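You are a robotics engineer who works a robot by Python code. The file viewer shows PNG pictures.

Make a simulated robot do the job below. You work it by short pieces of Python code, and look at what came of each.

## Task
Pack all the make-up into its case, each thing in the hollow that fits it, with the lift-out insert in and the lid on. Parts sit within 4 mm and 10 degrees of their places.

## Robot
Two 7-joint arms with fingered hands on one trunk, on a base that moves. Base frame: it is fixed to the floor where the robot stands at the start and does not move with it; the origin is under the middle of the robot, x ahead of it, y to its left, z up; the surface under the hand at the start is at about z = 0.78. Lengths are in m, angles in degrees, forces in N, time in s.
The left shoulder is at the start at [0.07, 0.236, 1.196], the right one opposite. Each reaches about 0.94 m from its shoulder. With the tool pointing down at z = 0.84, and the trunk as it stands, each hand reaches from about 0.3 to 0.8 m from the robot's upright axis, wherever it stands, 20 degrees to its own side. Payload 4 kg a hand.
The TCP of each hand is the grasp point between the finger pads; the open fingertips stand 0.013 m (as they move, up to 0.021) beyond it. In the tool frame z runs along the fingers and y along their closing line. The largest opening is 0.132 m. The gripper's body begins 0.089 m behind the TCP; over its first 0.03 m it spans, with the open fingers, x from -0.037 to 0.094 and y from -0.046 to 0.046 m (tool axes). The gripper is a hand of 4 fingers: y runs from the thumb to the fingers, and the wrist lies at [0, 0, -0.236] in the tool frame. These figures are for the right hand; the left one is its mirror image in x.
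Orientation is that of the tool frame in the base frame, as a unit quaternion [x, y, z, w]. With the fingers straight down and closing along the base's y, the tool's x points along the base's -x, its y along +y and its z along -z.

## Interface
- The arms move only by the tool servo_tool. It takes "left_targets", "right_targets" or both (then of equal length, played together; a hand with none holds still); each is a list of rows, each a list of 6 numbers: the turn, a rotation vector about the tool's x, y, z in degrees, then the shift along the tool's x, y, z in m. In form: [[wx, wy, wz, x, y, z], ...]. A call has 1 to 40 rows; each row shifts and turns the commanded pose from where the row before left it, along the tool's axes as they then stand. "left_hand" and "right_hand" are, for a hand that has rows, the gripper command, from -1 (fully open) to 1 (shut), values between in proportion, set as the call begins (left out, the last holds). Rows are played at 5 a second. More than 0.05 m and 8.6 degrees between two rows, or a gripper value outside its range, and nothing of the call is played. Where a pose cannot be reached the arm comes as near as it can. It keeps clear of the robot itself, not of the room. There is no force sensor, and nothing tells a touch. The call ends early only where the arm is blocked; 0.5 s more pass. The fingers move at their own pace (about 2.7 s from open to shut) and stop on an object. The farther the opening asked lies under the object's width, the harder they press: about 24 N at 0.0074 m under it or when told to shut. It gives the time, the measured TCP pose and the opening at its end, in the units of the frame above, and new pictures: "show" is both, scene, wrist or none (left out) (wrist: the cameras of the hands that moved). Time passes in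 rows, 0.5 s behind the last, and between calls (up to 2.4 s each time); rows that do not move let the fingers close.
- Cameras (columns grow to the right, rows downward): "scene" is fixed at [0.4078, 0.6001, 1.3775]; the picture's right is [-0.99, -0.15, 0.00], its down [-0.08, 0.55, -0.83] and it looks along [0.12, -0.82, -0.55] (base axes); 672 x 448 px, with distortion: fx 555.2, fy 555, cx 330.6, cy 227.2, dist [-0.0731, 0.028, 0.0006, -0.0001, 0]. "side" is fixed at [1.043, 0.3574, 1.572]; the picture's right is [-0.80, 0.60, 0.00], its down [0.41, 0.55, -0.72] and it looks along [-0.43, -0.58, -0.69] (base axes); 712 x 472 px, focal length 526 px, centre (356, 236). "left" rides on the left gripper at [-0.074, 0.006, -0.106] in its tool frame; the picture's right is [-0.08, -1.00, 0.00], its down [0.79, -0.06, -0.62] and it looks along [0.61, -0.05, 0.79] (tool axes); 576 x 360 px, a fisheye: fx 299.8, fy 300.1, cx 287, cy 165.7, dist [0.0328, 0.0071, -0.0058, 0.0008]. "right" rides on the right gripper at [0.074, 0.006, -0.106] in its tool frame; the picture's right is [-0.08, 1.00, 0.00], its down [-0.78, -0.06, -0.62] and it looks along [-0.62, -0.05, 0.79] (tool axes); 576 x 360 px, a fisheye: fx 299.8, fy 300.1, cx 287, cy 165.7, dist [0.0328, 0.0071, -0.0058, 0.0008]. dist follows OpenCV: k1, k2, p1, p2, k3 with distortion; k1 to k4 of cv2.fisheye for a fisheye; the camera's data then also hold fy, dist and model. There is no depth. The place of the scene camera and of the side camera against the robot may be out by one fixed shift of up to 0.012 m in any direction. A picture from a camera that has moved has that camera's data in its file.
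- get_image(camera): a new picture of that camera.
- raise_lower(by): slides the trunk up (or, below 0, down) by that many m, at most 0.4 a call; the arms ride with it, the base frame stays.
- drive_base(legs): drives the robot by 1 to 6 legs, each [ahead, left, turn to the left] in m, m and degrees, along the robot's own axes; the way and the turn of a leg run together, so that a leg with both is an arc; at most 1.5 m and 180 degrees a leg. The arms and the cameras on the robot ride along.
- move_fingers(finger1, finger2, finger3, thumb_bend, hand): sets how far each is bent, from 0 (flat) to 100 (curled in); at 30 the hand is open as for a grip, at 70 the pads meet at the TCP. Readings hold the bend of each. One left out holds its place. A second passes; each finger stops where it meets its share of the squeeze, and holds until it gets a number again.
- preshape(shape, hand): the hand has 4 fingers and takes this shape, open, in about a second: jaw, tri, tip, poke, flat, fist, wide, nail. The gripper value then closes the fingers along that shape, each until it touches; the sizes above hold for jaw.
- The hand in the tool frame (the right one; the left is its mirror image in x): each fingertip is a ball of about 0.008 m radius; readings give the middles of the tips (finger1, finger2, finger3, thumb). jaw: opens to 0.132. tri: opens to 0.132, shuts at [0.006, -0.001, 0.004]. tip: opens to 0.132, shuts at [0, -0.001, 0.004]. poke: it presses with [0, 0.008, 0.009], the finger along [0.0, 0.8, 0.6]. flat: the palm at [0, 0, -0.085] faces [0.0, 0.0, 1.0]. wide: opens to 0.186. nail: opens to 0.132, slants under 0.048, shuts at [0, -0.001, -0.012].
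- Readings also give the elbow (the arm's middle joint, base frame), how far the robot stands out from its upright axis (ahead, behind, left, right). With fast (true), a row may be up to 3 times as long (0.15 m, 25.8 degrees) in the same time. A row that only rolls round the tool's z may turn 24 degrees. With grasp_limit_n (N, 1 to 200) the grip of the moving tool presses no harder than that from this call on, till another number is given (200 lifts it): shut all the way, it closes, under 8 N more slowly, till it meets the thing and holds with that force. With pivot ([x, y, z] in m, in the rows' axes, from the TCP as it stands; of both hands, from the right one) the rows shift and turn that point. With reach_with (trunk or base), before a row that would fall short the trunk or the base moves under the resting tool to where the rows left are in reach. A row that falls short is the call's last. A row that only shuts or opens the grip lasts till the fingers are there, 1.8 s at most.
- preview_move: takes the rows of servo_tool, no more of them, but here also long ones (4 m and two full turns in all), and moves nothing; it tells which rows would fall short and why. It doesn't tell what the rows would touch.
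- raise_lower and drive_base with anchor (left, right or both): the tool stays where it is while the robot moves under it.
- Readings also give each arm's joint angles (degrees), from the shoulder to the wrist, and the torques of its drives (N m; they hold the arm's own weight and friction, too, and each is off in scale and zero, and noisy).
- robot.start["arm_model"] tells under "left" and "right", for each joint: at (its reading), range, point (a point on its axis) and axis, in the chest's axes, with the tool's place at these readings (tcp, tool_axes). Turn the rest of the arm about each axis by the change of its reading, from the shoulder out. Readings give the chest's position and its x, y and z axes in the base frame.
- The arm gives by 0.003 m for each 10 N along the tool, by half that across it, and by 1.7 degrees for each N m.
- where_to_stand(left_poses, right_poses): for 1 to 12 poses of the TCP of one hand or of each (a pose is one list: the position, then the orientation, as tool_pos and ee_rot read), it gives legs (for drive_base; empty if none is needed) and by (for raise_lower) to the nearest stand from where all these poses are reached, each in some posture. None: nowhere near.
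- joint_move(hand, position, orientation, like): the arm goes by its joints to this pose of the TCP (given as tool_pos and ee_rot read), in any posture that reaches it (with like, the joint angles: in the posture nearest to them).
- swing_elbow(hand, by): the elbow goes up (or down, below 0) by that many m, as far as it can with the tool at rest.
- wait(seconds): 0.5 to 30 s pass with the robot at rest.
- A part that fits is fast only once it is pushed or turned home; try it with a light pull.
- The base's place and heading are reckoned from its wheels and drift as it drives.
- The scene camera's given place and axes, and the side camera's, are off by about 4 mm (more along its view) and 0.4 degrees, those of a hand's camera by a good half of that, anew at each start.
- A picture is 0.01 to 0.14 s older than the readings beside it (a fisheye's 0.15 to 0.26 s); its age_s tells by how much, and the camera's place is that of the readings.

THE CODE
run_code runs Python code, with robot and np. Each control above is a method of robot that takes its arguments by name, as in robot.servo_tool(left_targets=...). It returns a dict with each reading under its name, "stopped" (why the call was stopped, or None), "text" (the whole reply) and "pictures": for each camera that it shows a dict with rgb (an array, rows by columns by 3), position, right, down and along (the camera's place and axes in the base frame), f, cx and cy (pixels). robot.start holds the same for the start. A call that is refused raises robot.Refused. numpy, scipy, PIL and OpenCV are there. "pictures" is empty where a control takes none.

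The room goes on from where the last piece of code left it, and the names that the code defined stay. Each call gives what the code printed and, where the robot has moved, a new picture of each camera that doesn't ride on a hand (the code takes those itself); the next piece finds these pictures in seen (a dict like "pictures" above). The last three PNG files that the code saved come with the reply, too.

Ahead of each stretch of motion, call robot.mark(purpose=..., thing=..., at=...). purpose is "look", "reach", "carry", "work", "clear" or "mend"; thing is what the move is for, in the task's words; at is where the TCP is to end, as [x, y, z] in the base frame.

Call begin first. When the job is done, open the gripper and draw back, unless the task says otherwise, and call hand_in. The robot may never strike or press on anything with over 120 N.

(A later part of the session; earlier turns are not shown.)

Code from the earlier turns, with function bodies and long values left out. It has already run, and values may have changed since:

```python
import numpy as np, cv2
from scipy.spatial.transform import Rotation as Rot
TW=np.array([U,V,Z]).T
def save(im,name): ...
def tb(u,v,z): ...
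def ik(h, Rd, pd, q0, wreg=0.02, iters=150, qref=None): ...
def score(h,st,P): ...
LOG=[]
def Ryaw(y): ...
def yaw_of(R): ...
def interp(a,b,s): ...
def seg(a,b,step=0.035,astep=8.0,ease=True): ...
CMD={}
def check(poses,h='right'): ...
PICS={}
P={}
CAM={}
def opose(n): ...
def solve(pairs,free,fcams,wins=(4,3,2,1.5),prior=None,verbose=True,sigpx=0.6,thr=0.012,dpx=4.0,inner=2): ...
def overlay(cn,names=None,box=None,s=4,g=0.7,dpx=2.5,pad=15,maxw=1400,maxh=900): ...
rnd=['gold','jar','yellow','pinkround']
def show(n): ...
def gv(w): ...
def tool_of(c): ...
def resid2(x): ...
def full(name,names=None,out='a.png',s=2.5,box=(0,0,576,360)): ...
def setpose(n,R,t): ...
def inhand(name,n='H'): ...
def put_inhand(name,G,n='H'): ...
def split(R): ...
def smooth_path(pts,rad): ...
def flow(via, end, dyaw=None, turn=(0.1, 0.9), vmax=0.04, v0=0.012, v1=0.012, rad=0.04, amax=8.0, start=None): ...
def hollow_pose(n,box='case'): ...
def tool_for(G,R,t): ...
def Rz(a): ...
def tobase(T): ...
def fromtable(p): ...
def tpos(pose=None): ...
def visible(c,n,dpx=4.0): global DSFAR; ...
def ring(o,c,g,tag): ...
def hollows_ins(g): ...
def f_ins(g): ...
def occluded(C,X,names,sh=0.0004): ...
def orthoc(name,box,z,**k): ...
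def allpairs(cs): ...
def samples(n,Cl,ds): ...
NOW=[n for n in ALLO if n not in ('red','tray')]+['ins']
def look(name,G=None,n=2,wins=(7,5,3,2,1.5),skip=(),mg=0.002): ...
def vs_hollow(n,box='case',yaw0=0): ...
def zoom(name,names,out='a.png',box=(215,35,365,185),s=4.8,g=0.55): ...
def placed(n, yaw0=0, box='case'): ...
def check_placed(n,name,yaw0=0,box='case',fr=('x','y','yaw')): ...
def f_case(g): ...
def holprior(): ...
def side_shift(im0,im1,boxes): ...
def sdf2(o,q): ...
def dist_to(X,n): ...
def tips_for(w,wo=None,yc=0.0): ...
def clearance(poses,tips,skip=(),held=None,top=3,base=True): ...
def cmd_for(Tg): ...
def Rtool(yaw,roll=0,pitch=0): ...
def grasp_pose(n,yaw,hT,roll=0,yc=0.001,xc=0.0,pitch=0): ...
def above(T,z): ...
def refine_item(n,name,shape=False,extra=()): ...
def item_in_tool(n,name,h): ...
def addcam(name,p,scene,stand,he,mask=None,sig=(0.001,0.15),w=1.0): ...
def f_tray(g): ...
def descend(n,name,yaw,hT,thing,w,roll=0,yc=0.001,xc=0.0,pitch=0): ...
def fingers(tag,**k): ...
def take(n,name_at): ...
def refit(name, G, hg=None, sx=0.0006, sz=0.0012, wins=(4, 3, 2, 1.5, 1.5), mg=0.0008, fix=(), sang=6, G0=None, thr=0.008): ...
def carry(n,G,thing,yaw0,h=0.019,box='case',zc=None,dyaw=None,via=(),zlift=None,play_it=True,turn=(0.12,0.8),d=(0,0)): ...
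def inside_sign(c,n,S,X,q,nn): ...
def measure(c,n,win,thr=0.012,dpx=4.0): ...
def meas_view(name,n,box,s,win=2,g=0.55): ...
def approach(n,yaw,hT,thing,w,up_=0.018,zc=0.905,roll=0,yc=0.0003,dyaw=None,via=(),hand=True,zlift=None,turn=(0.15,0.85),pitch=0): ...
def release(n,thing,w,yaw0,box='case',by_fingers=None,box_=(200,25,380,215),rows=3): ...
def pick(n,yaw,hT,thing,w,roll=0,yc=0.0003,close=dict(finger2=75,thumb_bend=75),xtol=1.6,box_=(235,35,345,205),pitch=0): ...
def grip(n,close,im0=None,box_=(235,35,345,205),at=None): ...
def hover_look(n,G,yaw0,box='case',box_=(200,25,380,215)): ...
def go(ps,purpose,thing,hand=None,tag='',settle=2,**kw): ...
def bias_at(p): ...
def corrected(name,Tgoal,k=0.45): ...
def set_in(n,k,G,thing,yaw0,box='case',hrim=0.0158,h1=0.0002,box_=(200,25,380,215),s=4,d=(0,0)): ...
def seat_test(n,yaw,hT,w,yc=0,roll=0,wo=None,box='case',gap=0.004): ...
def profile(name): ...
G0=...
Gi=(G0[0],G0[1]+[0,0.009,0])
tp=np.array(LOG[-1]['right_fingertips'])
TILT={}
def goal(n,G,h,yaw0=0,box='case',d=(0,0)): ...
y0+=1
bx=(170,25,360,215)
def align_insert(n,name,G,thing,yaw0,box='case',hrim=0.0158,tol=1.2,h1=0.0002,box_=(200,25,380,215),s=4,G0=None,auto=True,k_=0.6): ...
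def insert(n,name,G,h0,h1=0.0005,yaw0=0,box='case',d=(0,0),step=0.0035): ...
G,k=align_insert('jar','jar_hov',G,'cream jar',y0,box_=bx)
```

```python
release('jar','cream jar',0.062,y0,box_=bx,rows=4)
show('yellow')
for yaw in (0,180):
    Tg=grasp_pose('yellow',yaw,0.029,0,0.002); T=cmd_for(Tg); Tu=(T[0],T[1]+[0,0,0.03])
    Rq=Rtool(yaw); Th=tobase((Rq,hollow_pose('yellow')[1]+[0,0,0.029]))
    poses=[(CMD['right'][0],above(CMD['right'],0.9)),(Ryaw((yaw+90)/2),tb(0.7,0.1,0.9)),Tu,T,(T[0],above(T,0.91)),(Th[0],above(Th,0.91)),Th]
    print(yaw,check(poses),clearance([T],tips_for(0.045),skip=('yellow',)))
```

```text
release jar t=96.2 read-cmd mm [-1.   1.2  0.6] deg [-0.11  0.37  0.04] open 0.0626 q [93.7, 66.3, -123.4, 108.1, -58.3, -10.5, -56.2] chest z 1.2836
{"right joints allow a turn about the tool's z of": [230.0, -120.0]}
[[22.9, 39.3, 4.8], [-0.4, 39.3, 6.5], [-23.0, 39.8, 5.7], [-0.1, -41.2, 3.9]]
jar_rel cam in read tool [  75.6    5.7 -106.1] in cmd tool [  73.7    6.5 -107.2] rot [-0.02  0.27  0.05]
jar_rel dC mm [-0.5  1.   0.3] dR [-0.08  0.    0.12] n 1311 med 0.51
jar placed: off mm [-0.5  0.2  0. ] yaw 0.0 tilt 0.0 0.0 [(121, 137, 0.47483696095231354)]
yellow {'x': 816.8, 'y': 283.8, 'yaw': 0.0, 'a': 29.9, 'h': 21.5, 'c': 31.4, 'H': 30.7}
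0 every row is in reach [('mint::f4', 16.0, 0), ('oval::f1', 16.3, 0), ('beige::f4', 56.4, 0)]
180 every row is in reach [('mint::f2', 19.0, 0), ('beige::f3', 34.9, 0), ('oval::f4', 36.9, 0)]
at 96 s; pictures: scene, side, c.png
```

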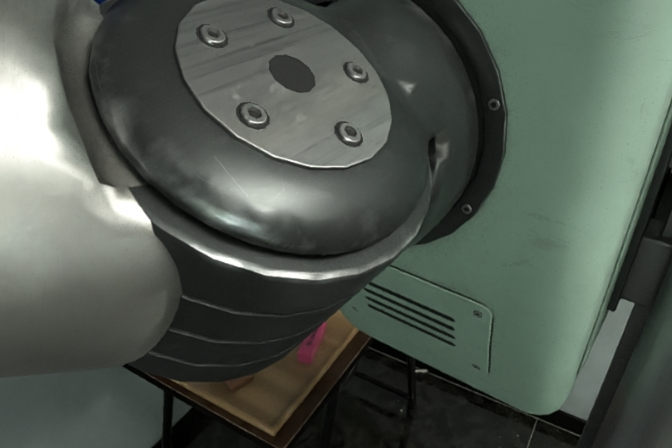

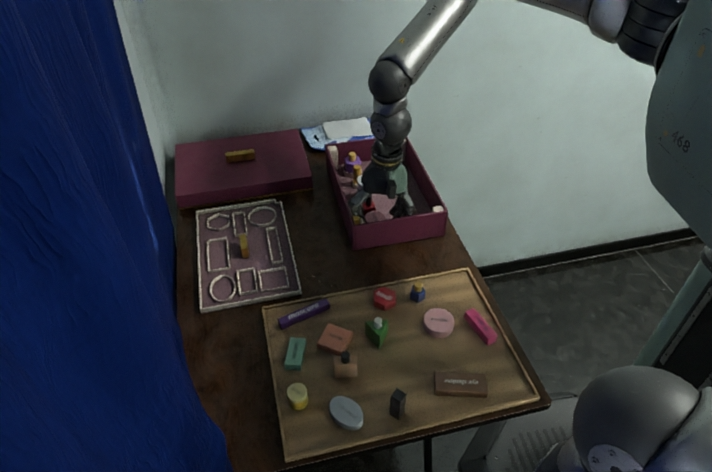

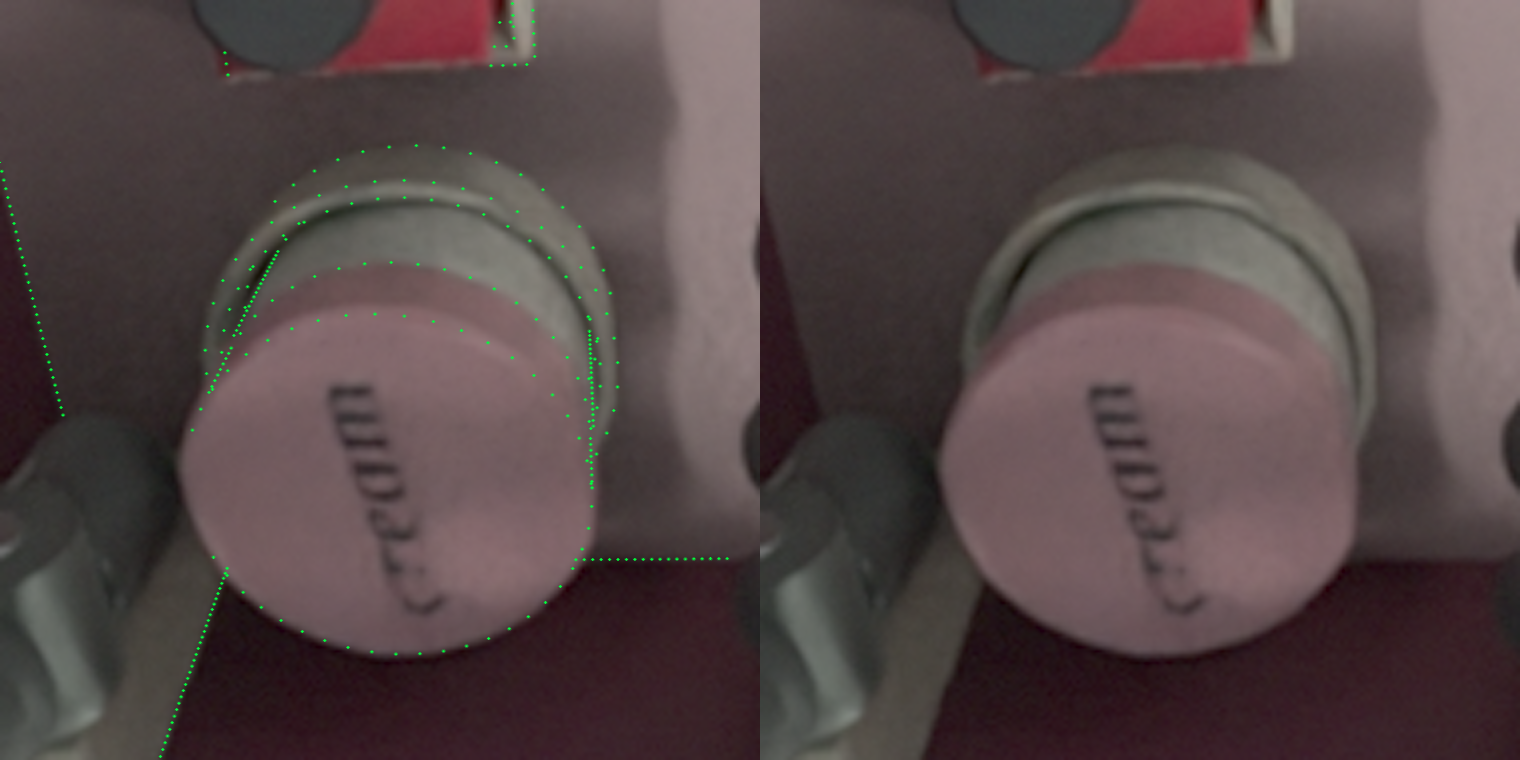

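```python
def approach(n,yaw,hT,thing,w,up_=0.018,zc=0.905,roll=0,yc=0.002,dyaw=None,via=(),hand=True,zlift=None,turn=(0.15,0.85),pitch=0):
    Tg=grasp_pose(n,yaw,hT+up_,roll,yc,pitch=pitch); T=cmd_for(Tg)
    ps=flow([above(CMD['right'],zlift or zc)]+list(via)+[above(T,zc)],T,turn=turn,dyaw=dyaw,v1=0.008)
    cl=clearance(ps[2:],tips_for(w),top=4)
    print(len(ps),'clear',cl,'| at grasp',clearance([tobase(grasp_pose(n,yaw,hT,roll,yc,pitch=pitch))],tips_for(w),skip=(n,)))
    if cl and cl[0][1]<2: raise RuntimeError('too close')
    r=go(ps,'reach',thing,hand=gv(w) if hand else None,tag='pre '+n)
    look(n+'_pre',skip=(n,)); refine_item(n,n+'_pre',True); item_in_tool(n,n+'_pre',hT-0.005)
    return r
def descend(n,name,yaw,hT,thing,w,roll=0,yc=0.001,xc=0.0,pitch=0):
    T=corrected(name,grasp_pose(n,yaw,hT,roll,yc,xc,pitch)); ps=seg(CMD['right'],T,0.008)
    print('clear',clearance(ps,tips_for(w)))
    return go(ps,'reach',thing,hand=gv(w),tag='at '+n,settle=2)
approach('yellow',0,0.0295,'small yellow jar',0.062,up_=0.022,hand=False); full('yellow_pre',out='b.png')
bx=(220,45,360,205)
G,G0=pick('yellow',0,0.0295,'small yellow jar',0.046,yc=0.002,box_=bx,xtol=2)
```

```text
20 clear [('yellow::f2', 17.7, 17), ('case:key:f4', 21.5, 0), ('mint::f4', 25.2, 17), ('oval::f1', 30.6, 17)] | at grasp [('mint::f4', 9.4, 0), ('oval::f1', 17.4, 0), ('beige::f4', 58.3, 0)]
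pre yellow t=101.5 read-cmd mm [-1.  -0.4  1.5] deg [ 0.14  0.09 -0.07] open 0.0626 q [84.8, -9.4, -120.3, 35.0, -67.7, 20.4, 44.8] chest z 1.2848
{"right joints allow a turn about the tool's z of": [150.0, -240.0]}
yellow_pre cam in read tool [  73.9    6.7 -104.1] in cmd tool [  74.8    6.5 -105.7] rot [ 0.08  0.03 -0.09]
yellow_pre dC mm [0.2 1.4 0.8] dR [-0.15  0.18 -0.05] n 665 med 0.29
yellow {'x': 817.0, 'y': 284.0, 'yaw': 0.0, 'a': 31.8, 'h': 22.0, 'c': 32.1, 'H': 30.6}
(125, 140, 0.24284799755478187)
yellow in tool mm [-2.3  2.2 27.1] tool yaw 0.0 tool z [-0.001 -0.007 -1.   ]
clear [('yellow::f2', 4.2, 2), ('mint::f4', 16.1, 3), ('oval::f1', 17.7, 3)]
at yellow t=103.5 read-cmd mm [-0.6 -0.4 -0.3] deg [ 0.31  0.11 -0.07] open 0.0457 q [81.5, -12.8, -124.4, 27.7, -65.8, 23.7, 43.2] chest z 1.2848
{"right joints allow a turn about the tool's z of": [140.0, -240.0]}
yellow_at cam in read tool [  73.4    5.  -107. ] in cmd tool [  73.8    5.1 -106.8] rot [ 0.32  0.2  -0.13]
yellow_at dC mm [1.1 2.1 0.7] dR [-0.05  0.04 -0.05] n 577 med 0.36
yellow {'x': 817.1, 'y': 283.8, 'yaw': 0.0, 'a': 31.8, 'h': 21.8, 'c': 32.1, 'H': 30.4}
(140, 148, 0.3046776754387186)
yellow in tool mm [0.3 2.  5.5] tool yaw 0.1 tool z [-0.001 -0.006 -1.   ]
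pinch t 104.8 [[22.5, 30.7, 5.6], [0.4, 24.8, 4.9], [-23.1, 30.5, 4.7], [0.2, -21.0, 3.8]] [56.0, 60.0, 56.0, 64.0] 0.0413
yellow_grip cam in read tool [  73.4    5.1 -106.9] in cmd tool [  74.     4.6 -106.9] rot [ 0.34  0.17 -0.17]
yellow_grip dC mm [0.7 2.7 0.4] dR [-0.09  0.13 -0.12] n 602 med 0.35
in hand: bottom [-0.6  3.  29.9] grip [-0.4  2.4  5. ] up [ 0.6 -1.2] yaw -179.9 fit [(108, 113, 0.21)] sd z 0.4
at 105 s; pictures: scene, side, b.png, a.png
```

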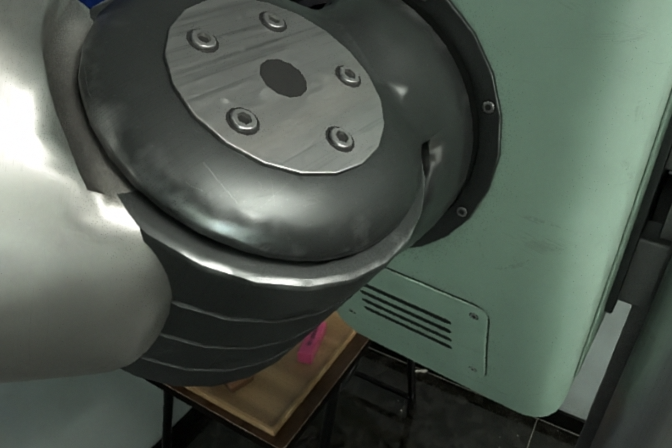

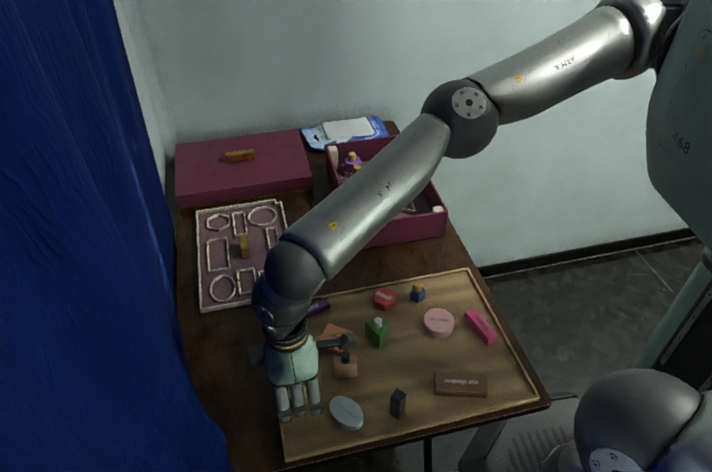

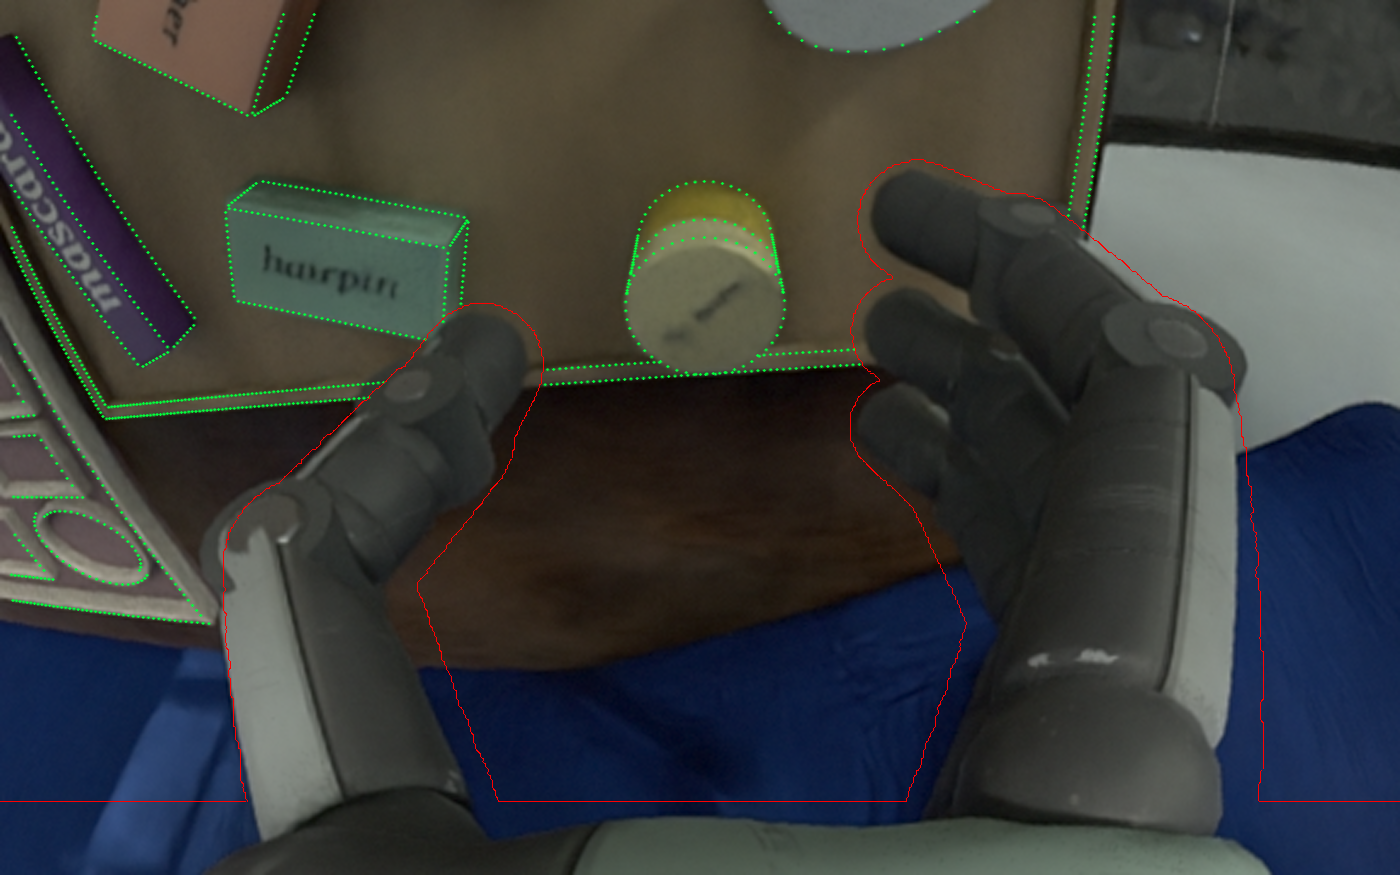

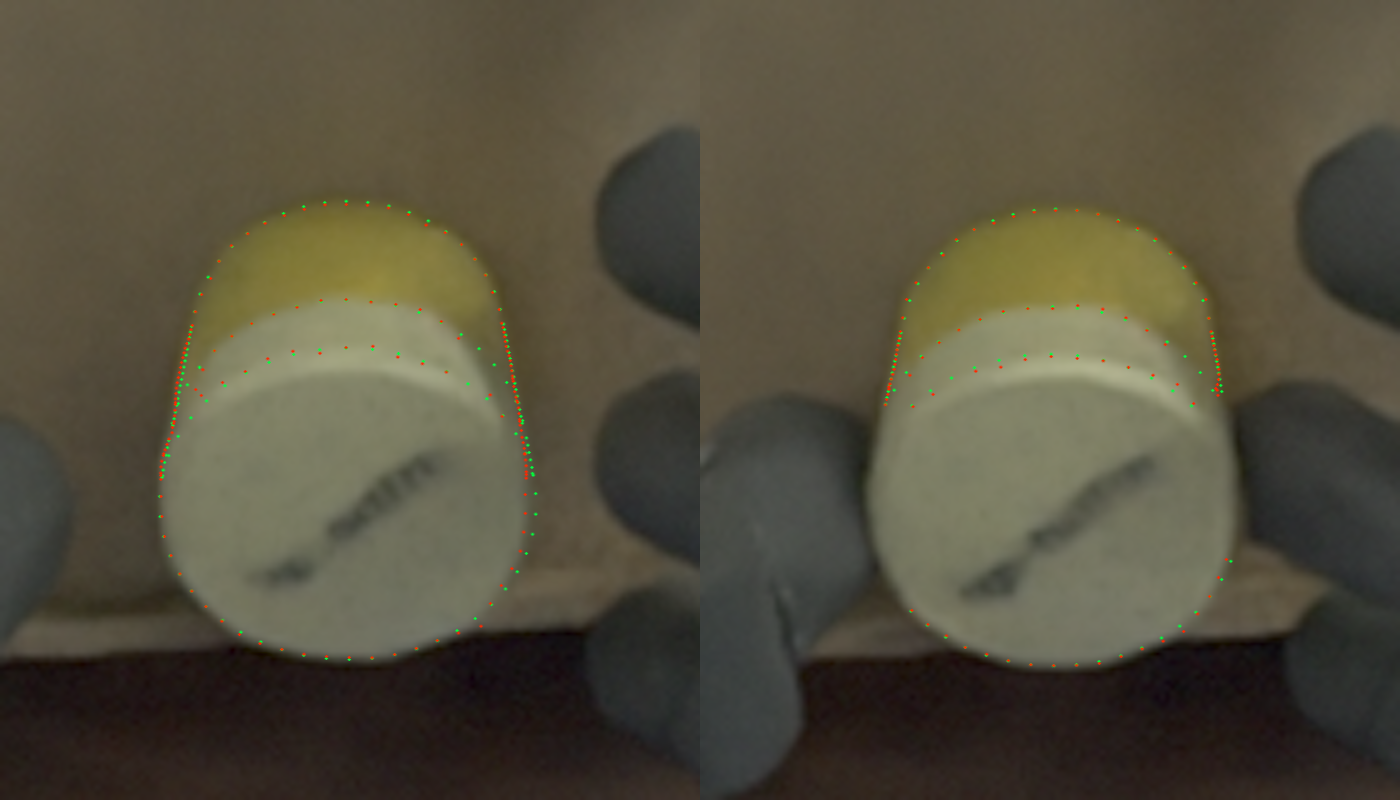

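```python
import inspect,time
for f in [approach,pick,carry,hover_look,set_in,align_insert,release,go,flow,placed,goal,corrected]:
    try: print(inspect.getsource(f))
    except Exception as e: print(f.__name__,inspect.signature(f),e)
```

```text
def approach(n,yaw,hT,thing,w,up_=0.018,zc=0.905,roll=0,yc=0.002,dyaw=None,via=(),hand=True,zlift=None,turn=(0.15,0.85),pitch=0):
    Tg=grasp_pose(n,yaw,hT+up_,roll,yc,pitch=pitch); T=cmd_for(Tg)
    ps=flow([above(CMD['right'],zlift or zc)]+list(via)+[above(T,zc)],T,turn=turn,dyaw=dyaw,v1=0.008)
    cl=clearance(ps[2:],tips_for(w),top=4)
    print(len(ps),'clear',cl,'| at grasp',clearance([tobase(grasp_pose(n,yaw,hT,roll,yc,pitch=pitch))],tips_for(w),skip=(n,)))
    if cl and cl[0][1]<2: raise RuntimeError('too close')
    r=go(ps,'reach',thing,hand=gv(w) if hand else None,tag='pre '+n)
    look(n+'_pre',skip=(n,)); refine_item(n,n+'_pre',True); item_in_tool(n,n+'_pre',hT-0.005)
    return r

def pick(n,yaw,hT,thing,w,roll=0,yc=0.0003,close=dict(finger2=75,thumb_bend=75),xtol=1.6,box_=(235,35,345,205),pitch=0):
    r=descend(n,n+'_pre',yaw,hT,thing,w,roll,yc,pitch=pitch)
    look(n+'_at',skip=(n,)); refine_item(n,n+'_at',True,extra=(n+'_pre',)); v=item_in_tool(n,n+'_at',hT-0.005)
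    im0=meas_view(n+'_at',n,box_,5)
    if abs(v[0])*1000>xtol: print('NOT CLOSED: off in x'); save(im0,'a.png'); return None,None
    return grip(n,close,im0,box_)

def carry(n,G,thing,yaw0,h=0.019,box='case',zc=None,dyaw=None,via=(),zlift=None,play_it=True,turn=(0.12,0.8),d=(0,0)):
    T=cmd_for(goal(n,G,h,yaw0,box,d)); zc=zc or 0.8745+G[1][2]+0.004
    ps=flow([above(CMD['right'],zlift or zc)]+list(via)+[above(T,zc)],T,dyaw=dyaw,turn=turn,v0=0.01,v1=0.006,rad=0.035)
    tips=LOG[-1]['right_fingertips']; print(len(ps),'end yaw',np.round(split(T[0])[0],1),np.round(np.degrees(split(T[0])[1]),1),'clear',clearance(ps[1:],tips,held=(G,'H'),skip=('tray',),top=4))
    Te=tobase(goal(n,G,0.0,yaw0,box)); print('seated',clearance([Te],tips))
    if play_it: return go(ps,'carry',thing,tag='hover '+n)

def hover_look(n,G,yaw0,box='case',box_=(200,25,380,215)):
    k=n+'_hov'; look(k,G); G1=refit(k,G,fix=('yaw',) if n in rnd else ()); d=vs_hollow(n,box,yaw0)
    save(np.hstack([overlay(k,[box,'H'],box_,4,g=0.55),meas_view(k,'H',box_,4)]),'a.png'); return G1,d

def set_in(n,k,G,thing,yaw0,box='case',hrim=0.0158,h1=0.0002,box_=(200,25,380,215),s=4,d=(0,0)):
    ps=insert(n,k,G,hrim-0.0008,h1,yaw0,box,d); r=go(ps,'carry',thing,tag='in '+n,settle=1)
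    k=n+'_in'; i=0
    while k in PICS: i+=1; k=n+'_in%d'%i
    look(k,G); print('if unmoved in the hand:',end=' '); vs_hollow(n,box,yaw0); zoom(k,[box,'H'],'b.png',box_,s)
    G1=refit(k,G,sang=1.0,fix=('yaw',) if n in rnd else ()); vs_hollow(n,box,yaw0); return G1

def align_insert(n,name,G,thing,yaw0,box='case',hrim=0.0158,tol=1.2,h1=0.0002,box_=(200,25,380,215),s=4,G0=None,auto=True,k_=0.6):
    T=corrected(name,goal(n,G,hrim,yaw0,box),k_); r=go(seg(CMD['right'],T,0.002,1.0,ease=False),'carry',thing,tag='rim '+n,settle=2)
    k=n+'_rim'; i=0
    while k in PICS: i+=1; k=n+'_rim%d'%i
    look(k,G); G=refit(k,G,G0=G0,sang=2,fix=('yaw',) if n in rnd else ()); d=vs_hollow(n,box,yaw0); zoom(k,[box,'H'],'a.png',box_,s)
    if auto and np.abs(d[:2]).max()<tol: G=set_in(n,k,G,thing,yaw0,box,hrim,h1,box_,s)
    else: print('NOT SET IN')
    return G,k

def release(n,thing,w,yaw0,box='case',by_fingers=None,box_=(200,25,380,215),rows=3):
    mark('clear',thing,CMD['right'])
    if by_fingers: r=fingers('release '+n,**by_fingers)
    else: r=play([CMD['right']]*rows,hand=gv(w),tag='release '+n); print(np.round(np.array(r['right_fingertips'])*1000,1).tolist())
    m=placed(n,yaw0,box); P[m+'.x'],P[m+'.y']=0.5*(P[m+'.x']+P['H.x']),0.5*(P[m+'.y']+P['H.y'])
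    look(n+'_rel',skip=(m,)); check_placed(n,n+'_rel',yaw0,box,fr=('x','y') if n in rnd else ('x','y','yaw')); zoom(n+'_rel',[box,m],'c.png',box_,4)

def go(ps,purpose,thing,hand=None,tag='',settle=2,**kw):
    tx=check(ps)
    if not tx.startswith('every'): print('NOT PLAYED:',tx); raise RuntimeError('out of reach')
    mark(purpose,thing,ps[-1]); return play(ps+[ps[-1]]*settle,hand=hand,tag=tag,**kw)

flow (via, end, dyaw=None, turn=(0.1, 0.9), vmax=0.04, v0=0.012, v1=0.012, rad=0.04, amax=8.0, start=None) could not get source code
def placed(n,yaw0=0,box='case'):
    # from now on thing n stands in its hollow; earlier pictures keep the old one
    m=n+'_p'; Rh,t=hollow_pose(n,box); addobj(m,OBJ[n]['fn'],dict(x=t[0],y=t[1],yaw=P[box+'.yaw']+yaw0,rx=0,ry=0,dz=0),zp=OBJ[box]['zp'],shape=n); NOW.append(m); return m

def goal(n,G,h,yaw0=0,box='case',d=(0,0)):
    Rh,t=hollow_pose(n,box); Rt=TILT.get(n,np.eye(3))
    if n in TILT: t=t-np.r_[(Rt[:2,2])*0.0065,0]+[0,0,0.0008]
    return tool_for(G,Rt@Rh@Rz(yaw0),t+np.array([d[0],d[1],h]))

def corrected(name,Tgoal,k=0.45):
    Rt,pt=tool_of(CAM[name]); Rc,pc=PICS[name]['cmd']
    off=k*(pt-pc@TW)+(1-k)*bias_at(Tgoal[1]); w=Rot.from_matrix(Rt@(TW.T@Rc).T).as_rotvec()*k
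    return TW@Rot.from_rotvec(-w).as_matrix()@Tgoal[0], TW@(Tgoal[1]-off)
at 105 s; pictures: none, as the robot has not moved
```

```python
y0=P['H.yaw']-P['case.yaw']; print(y0,G,NOW)
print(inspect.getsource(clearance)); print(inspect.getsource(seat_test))
carry('yellow',G,'small yellow jar',y0,h=0.0185,play_it=False)
```

```text
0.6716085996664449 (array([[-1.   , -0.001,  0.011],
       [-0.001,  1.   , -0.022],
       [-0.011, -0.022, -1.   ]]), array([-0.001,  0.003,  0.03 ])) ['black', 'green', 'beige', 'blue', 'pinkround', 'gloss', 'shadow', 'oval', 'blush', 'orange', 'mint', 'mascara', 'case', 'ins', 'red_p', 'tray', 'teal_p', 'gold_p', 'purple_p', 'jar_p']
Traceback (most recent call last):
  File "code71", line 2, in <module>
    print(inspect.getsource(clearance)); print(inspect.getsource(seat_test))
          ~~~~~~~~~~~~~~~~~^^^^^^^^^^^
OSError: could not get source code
at 105 s; pictures: none, as the robot has not moved
```

```python
carry('yellow',G,'small yellow jar',y0,h=0.0185,play_it=False)
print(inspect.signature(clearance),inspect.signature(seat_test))
print(np.round(np.array(LOG[-1]['right_fingertips'])*1000,1))
```

```text
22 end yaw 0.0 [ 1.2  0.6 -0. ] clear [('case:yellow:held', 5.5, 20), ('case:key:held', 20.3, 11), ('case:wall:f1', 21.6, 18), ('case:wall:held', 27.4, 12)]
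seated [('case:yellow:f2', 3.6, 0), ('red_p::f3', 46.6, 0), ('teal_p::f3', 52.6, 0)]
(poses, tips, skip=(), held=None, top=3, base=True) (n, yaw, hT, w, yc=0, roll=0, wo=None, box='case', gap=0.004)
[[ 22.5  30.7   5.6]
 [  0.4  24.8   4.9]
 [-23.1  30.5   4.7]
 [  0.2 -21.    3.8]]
at 105 s; pictures: none, as the robot has not moved
```

```python
carry('yellow',G,'small yellow jar',y0,h=0.0185)
G,d=hover_look('yellow',G,y0,box_=bx)
```

```text
22 end yaw 0.0 [ 1.2  0.6 -0. ] clear [('case:yellow:held', 5.5, 20), ('case:key:held', 20.3, 11), ('case:wall:f1', 21.6, 18), ('case:wall:held', 27.4, 12)]
seated [('case:yellow:f2', 3.6, 0), ('red_p::f3', 46.6, 0), ('teal_p::f3', 52.6, 0)]
hover yellow t=110.3 read-cmd mm [-0.4  1.2  1.5] deg [ 0.05 -0.06  0.06] open 0.0412 q [99.4, 84.6, -125.7, 105.8, -65.1, -7.1, 14.5] chest z 1.2835
{"right joints allow a turn about the tool's z of": [150.0, -180.0]}
yellow_hov cam in read tool [  73.4    4.7 -106.3] in cmd tool [  73.9    6.  -107.7] rot [-0.03 -0.14  0.03]
yellow_hov dC mm [-2.8  1.2  0.3] dR [-0.21  0.07  0.04] n 1618 med 0.48
in hand: bottom [-1.3  3.6 30.2] grip [-0.7  3.4  5.3] up [ 1.2 -0.5] yaw -179.9 fit [(106, 107, 0.27)] sd z 0.4
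yellow vs hollow mm [-2.4  1.3 19.1] yaw -0.0 tilt -1.1 -0.9
at 110 s; pictures: scene, side, a.png
```

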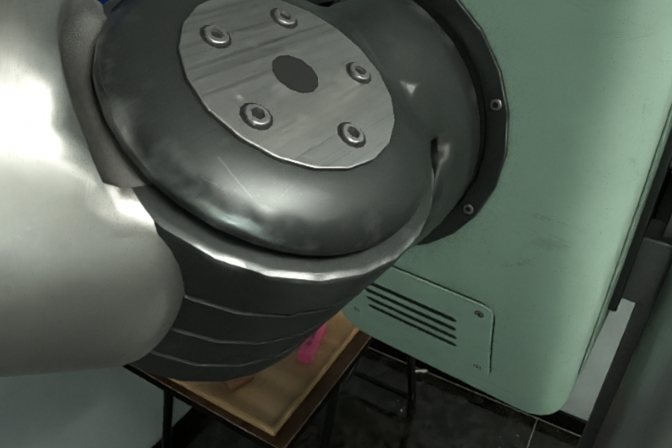

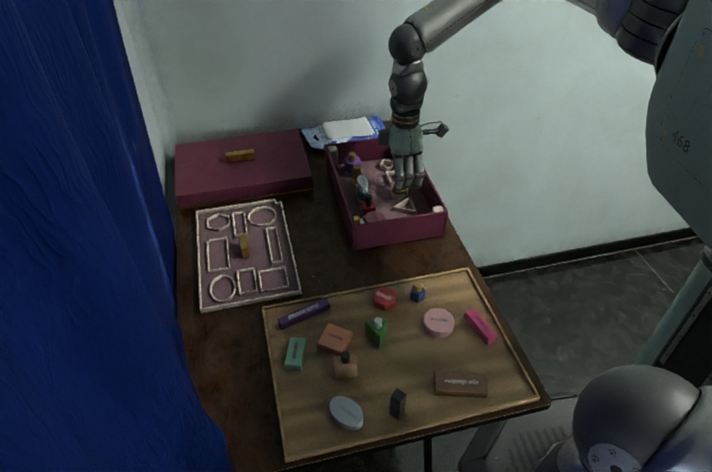

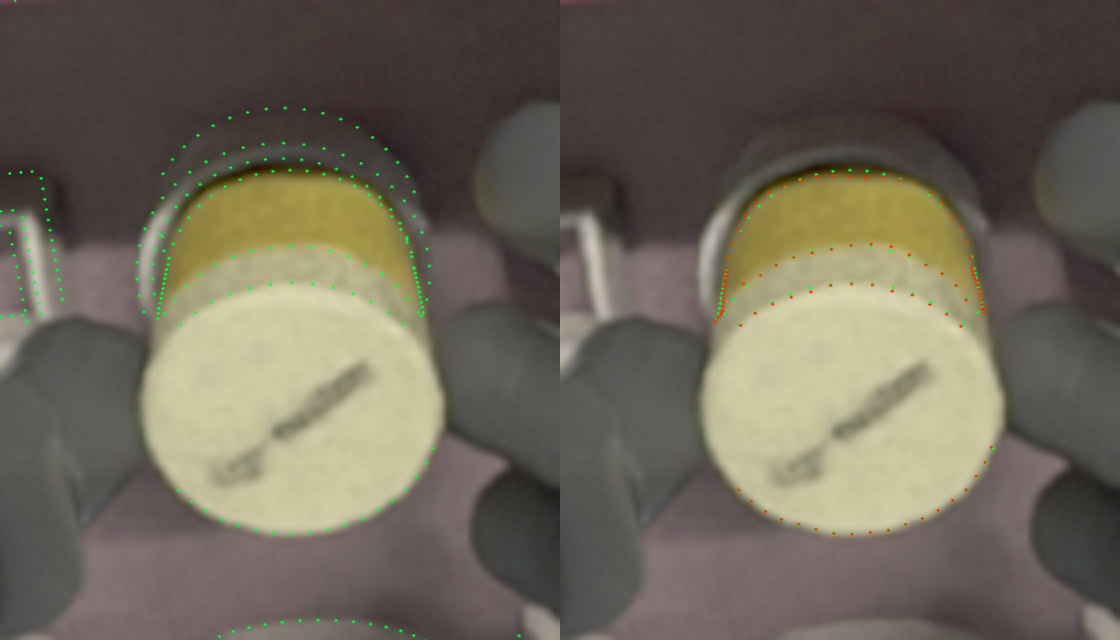

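```python
G,k=align_insert('yellow','yellow_hov',G,'small yellow jar',y0,box_=bx)
```

```text
rim yellow t=111.2 read-cmd mm [-1.7  1.6  0.1] deg [ 0.38  0.11 -0.03] open 0.0412 q [98.8, 83.2, -125.9, 104.0, -64.8, -5.6, 14.2] chest z 1.2835
{"right joints allow a turn about the tool's z of": [150.0, -180.0]}
yellow_rim cam in read tool [  74.2    3.8 -106.4] in cmd tool [  75.7    6.  -106.6] rot [ 0.35  0.03 -0.12]
yellow_rim dC mm [0.1 2.5 0.1] dR [-0.24  0.14 -0.08] n 1572 med 0.56
in hand: bottom [-1.1  3.6 30.2] grip [-0.7  3.4  5. ] up [ 1.  -0.6] yaw -179.9 fit [(105, 107, 0.24)] sd z 0.4
yellow vs hollow mm [ 0.3  0.6 15.1] yaw 0.0 tilt -0.4 0.4
in yellow t=112.7 read-cmd mm [-0.6  0.2  0.4] deg [ 0.06  0.13 -0.05] open 0.0411 q [96.7, 82.7, -126.5, 102.8, -61.6, -5.6, 13.4] chest z 1.2835
{"right joints allow a turn about the tool's z of": [160.0, -180.0]}
yellow_in cam in read tool [  73.4    5.1 -106.8] in cmd tool [  73.8    5.4 -107.4] rot [ 0.04  0.15 -0.04]
yellow_in dC mm [-1.   1.6  1.8] dR [-0.24 -0.   -0.05] n 1480 med 0.59
if unmoved in the hand: yellow vs hollow mm [-0.8 -0.1  2.1] yaw -0.0 tilt -0.1 -0.0
in hand: bottom [-1.5  3.6 30. ] grip [-0.8  3.4  4.8] up [ 1.6 -0.5] yaw -179.9 fit [(73, 88, 0.52)] sd z 0.5
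yellow vs hollow mm [-0.4 -0.1  2.3] yaw -0.0 tilt -0.2 -0.6
at 113 s; pictures: scene, side, a.png, b.png
```

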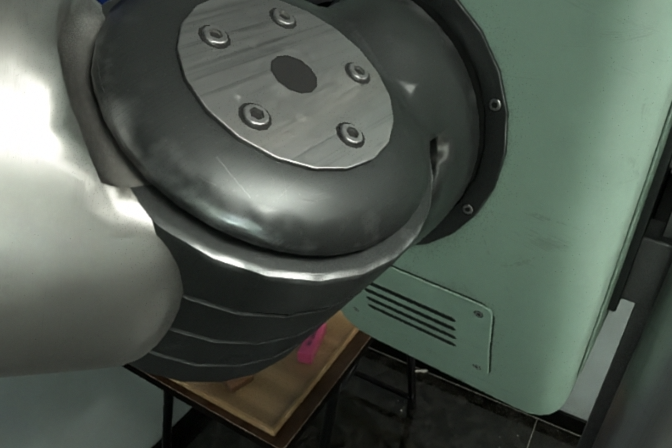

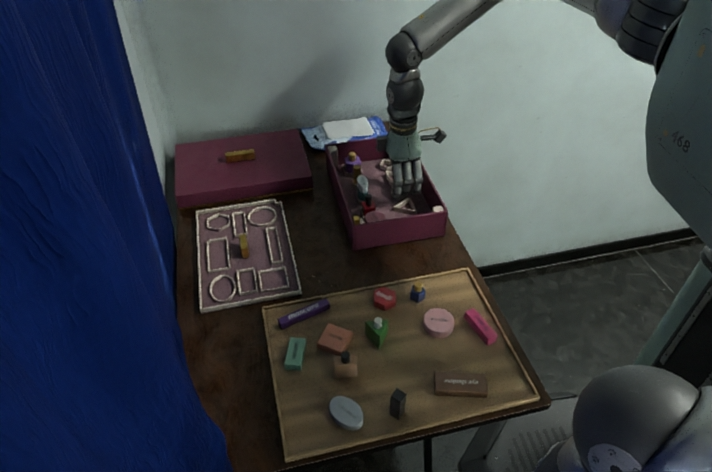

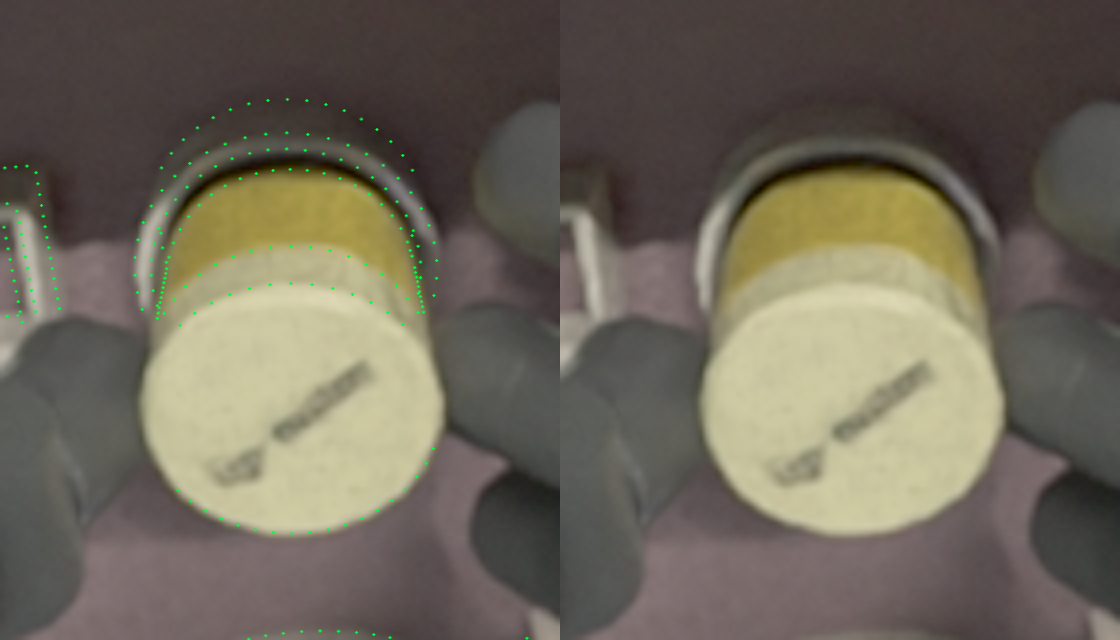

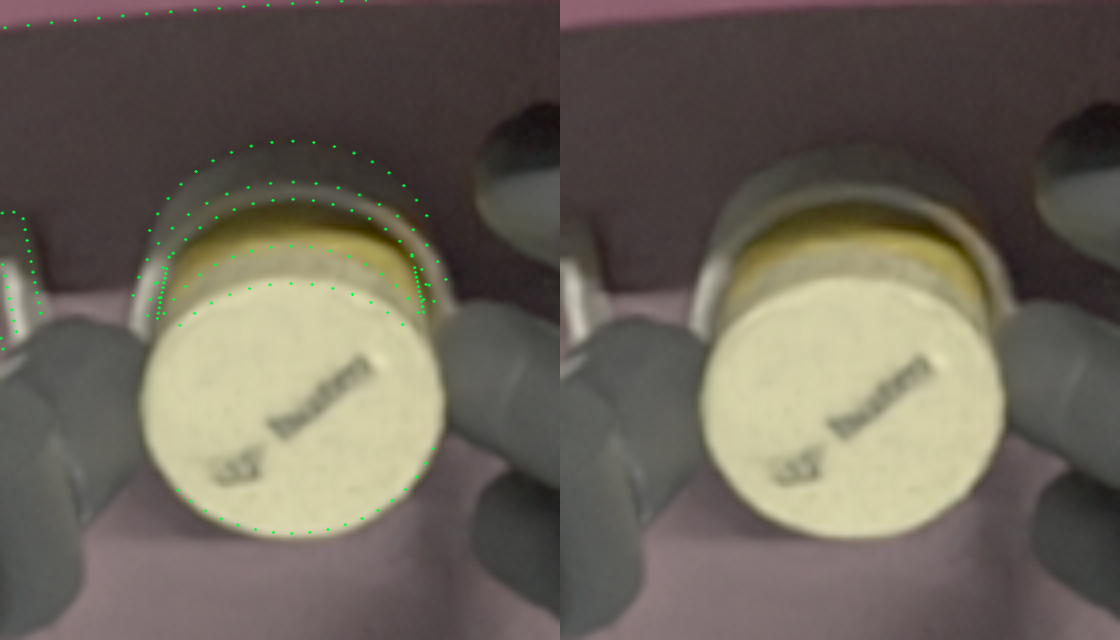

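```python
release('yellow','small yellow jar',0.054,y0,box_=bx)
for n in ['blue','beige','green','black']: show(n)
```

```text
release yellow t=114.7 read-cmd mm [-1.1  0.1  0.5] deg [ 0.06  0.13 -0.05] open 0.055 q [96.7, 82.7, -126.5, 102.9, -61.6, -5.7, 13.4] chest z 1.2835
{"right joints allow a turn about the tool's z of": [160.0, -180.0]}
[[22.8, 36.9, 5.0], [0.4, 36.2, 5.5], [-23.4, 35.3, 5.7], [0.0, -36.7, 4.5]]
yellow_rel cam in read tool [  73.4    5.  -106.8] in cmd tool [  74.2    5.2 -107.5] rot [ 0.05  0.14 -0.07]
yellow_rel dC mm [-1.2  1.3  0.4] dR [-0.22  0.05 -0.01] n 1433 med 0.65
yellow placed: off mm [ 0.6 -0.   0. ] yaw 0.0 tilt 0.0 0.0 [(127, 131, 0.4481665245834864)]
blue {'x': 557.6, 'y': 120.1, 'yaw': 8.1, 'R': 14.9, 'h': 23.9, 'c': 15.2, 'H': 37.7}
beige {'x': 729.7, 'y': 251.0, 'yaw': -8.3, 'a': 37.9, 'b': 17.1, 'h': 39.7, 'c': 14.2, 'H': 56.3}
green {'x': 658.5, 'y': 196.0, 'yaw': 83.2, 'R': 24.0, 'h': 39.6, 'c': 13.3, 'H': 55.5}
black {'x': 666.4, 'y': 341.9, 'yaw': 40.9, 'a': 17.8, 'h': 56.1}
at 115 s; pictures: scene, side, c.png
```

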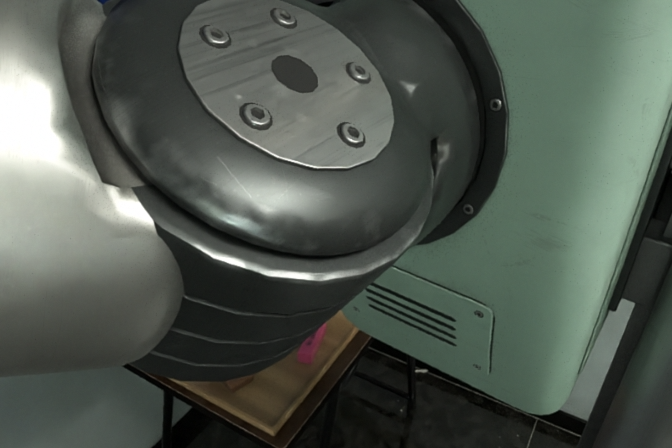

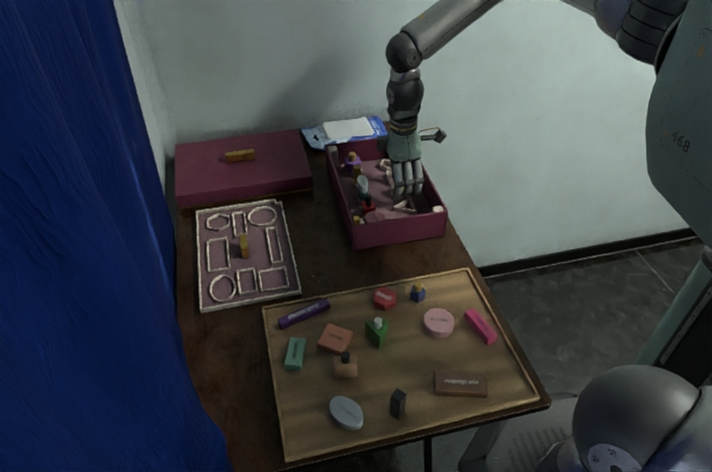

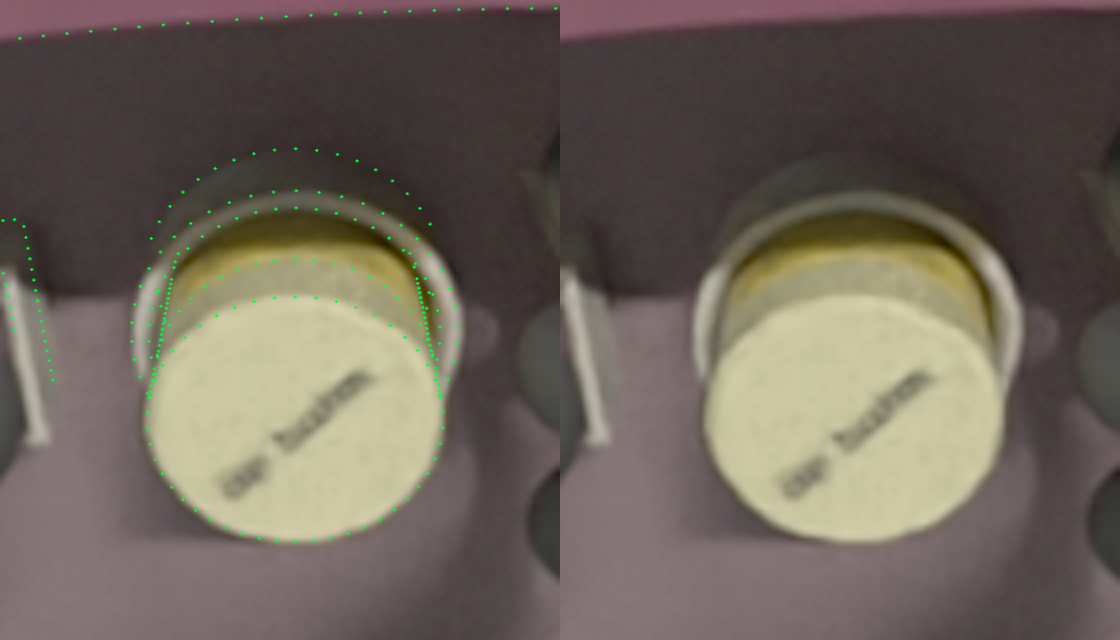

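```python
for yaw in [-90.7,-80,-70,-60,-100,-110]:
    for roll in [0,5,8]:
        print(yaw,roll,seat_test('blue',yaw,0.037,0.029,0.002,roll))
print(TILT)
```

```text
-90.7 0 ([('case:wall:f4', 0.2, 0), ('purple_p::f1', 24.6, 0)], array([ 27., -23.]))
-90.7 5 ([('case:wall:f4', 4.8, 0), ('purple_p::f1', 22.2, 0)], array([ 27., -23.]))
-90.7 8 ([('case:wall:f3', 5.4, 0), ('purple_p::f1', 20.9, 0)], array([ 27., -23.]))
-80 0 ([('case:post:f4', -1.0, 0), ('purple_p::f3', 19.5, 0)], array([ 27., -23.]))
-80 5 ([('case:post:f4', -0.2, 0), ('purple_p::f3', 16.9, 0)], array([ 27., -23.]))
-80 8 ([('case:post:f4', 0.6, 0), ('purple_p::f3', 15.6, 0)], array([ 27., -23.]))
-70 0 ([('case:post:f4', -7.2, 0), ('purple_p::f3', 17.5, 0)], array([ 27., -23.]))
-70 5 ([('case:post:f4', -5.6, 0), ('purple_p::f3', 14.8, 0)], array([ 27., -23.]))
-70 8 ([('case:post:f4', -4.0, 0), ('purple_p::f3', 13.5, 0)], array([ 27., -23.]))
-60 0 ([('case:post:f4', -10.5, 0), ('purple_p::f3', 17.1, 0)], array([ 27., -23.]))
-60 5 ([('case:post:f4', -7.3, 0), ('purple_p::f3', 14.6, 0)], array([ 27., -23.]))
-60 8 ([('case:post:f4', -5.1, 0), ('purple_p::f3', 13.3, 0)], array([ 27., -23.]))
-100 0 ([('case:wall:f3', -1.7, 0), ('purple_p::f1', 19.9, 0)], array([ 27., -23.]))
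-100 5 ([('case:wall:f3', -2.3, 0), ('purple_p::f1', 17.3, 0)], array([ 27., -23.]))
-100 8 ([('case:wall:f3', -2.7, 0), ('purple_p::f1', 16.0, 0)], array([ 27., -23.]))
-110 0 ([('case:wall:f3', -8.1, 0), ('purple_p::f1', 17.7, 0)], array([ 27., -23.]))
-110 5 ([('case:wall:f3', -9.6, 0), ('purple_p::f1', 15.0, 0)], array([ 27., -23.]))
-110 8 ([('case:wall:f3', -10.1, 0), ('purple_p::f1', 13.7, 0)], array([ 27., -23.]))
{'jar': array([[ 0.999, -0.   , -0.052],
       [ 0.   ,  1.   , -0.   ],
       [ 0.052,  0.   ,  0.999]])}
at 115 s; pictures: none, as the robot has not moved
```

```python
def Gof(n,yaw,hT,roll=0,yc=0.002):
    Rt,pt=grasp_pose(n,yaw,hT,roll,yc); R,t=opose(n); return Rt.T@R,Rt.T@(t-pt)
Gb=Gof('blue',-81.9,0.038,3)
print(np.round(Gb[0],3),Gb[1])
TILT['blue']=Rot.from_euler('y',3,degrees=True).as_matrix()
for sgn in (3,-3):
    TILT['blue']=Rot.from_euler('y',sgn,degrees=True).as_matrix()
    Te=tobase(goal('blue',Gb,0.0,0)); print(sgn,np.round(split(Te[0])[0],1),np.round(np.degrees(split(Te[0])[1]),1),clearance([Te],tips_for(0.027,yc=0.002)),clearance([Te],tips_for(0.015,0.029,yc=0.002)))
TILT['blue']=Rot.from_euler('y',3,degrees=True).as_matrix()
Tp=cmd_for(grasp_pose('blue',-81.9,0.038,3)); Te=tobase(goal('blue',Gb,0.0,0))
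ps=[above(CMD['right'],0.905),above(Tp,0.905),Tp,above(Tp,0.92),above(Te,0.92),Te]
print(check(ps))
```

```text
[[-0.001  1.     0.   ]
 [ 0.999  0.001 -0.052]
 [-0.052 -0.    -0.999]] [-0.     0.004  0.038]
3 -90.7 [ 6. -0.  0.] [('case:wall:f3', 5.4, 0), ('purple_p::f2', 24.5, 0), ('gold_p::f1', 36.6, 0)] [('case:wall:f3', 5.4, 0), ('purple_p::f1', 27.2, 0), ('gold_p::f1', 36.2, 0)]
-3 -90.7 [ 0.  0. -0.] [('case:wall:f4', 1.4, 0), ('purple_p::f2', 30.0, 0), ('gold_p::f1', 44.1, 0)] [('case:wall:f4', 3.2, 0), ('purple_p::f1', 32.5, 0), ('gold_p::f1', 43.5, 0)]
Traceback (most recent call last):
  File "code77", line 12, in <module>
    print(check(ps))
          ~~~~~^^^^
ValueError: too many values to unpack (expected 2)
at 115 s; pictures: none, as the robot has not moved
```

```python
def atz(T,z): return (T[0],np.r_[T[1][:2],z])
ps=[atz(CMD['right'],0.905),atz(Tp,0.905),Tp,atz(Tp,0.92),atz(Te,0.92),Te]
print(check(ps))
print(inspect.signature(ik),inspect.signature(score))
```

```text
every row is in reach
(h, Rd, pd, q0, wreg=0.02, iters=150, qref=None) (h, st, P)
at 115 s; pictures: scene, side
```

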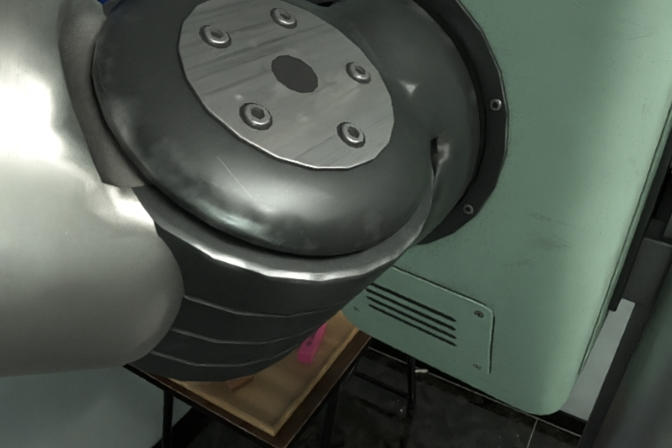

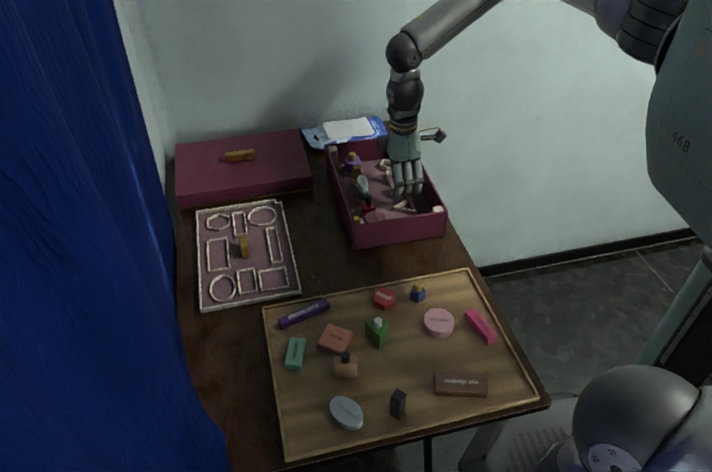

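```python
approach('blue',-81.9,0.038,'blue nail polish',0.055,roll=3,hand=False,zc=0.895)
save(np.hstack([overlay('blue_pre',['blue'],(220,25,360,205),4,g=0.7),meas_view('blue_pre','blue',(220,25,360,205),4)]),'a.png')
```

```text
18 clear [('blue::f2', 19.0, 15), ('blush::f3', 24.7, 15), ('case:wall:f3', 29.5, 5), ('case:wall:f1', 30.0, 0)] | at grasp [('blush::f3', 8.2, 0), ('tray::f3', 27.4, 0), ('pinkround::f1', 32.4, 0)]
pre blue t=119.4 read-cmd mm [-0.3  2.  -1.7] deg [ 0.08 -0.22  0.35] open 0.0543 q [90.0, 40.6, -116.2, 117.6, -68.0, -9.3, 152.0] chest z 1.2833
{"right joints allow a turn about the tool's z of": [20.0, -330.0]}
blue_pre cam in read tool [  71.9    4.6 -107.8] in cmd tool [  74.3    5.2 -105.8] rot [ 0.09 -0.24  0.22]
blue_pre dC mm [ 1.3  3.  -0.3] dR [-0.07  0.27 -0.07] n 850 med 0.53
blue {'x': 557.3, 'y': 119.9, 'yaw': 8.3, 'R': 14.9, 'h': 23.7, 'c': 15.5, 'H': 37.5}
(198, 203, 0.3820093956927808)
blue in tool mm [-3.1  3.9 22.4] tool yaw -82.2 tool z [-0.06  -0.016 -0.998]
at 119 s; pictures: scene, side, a.png
```

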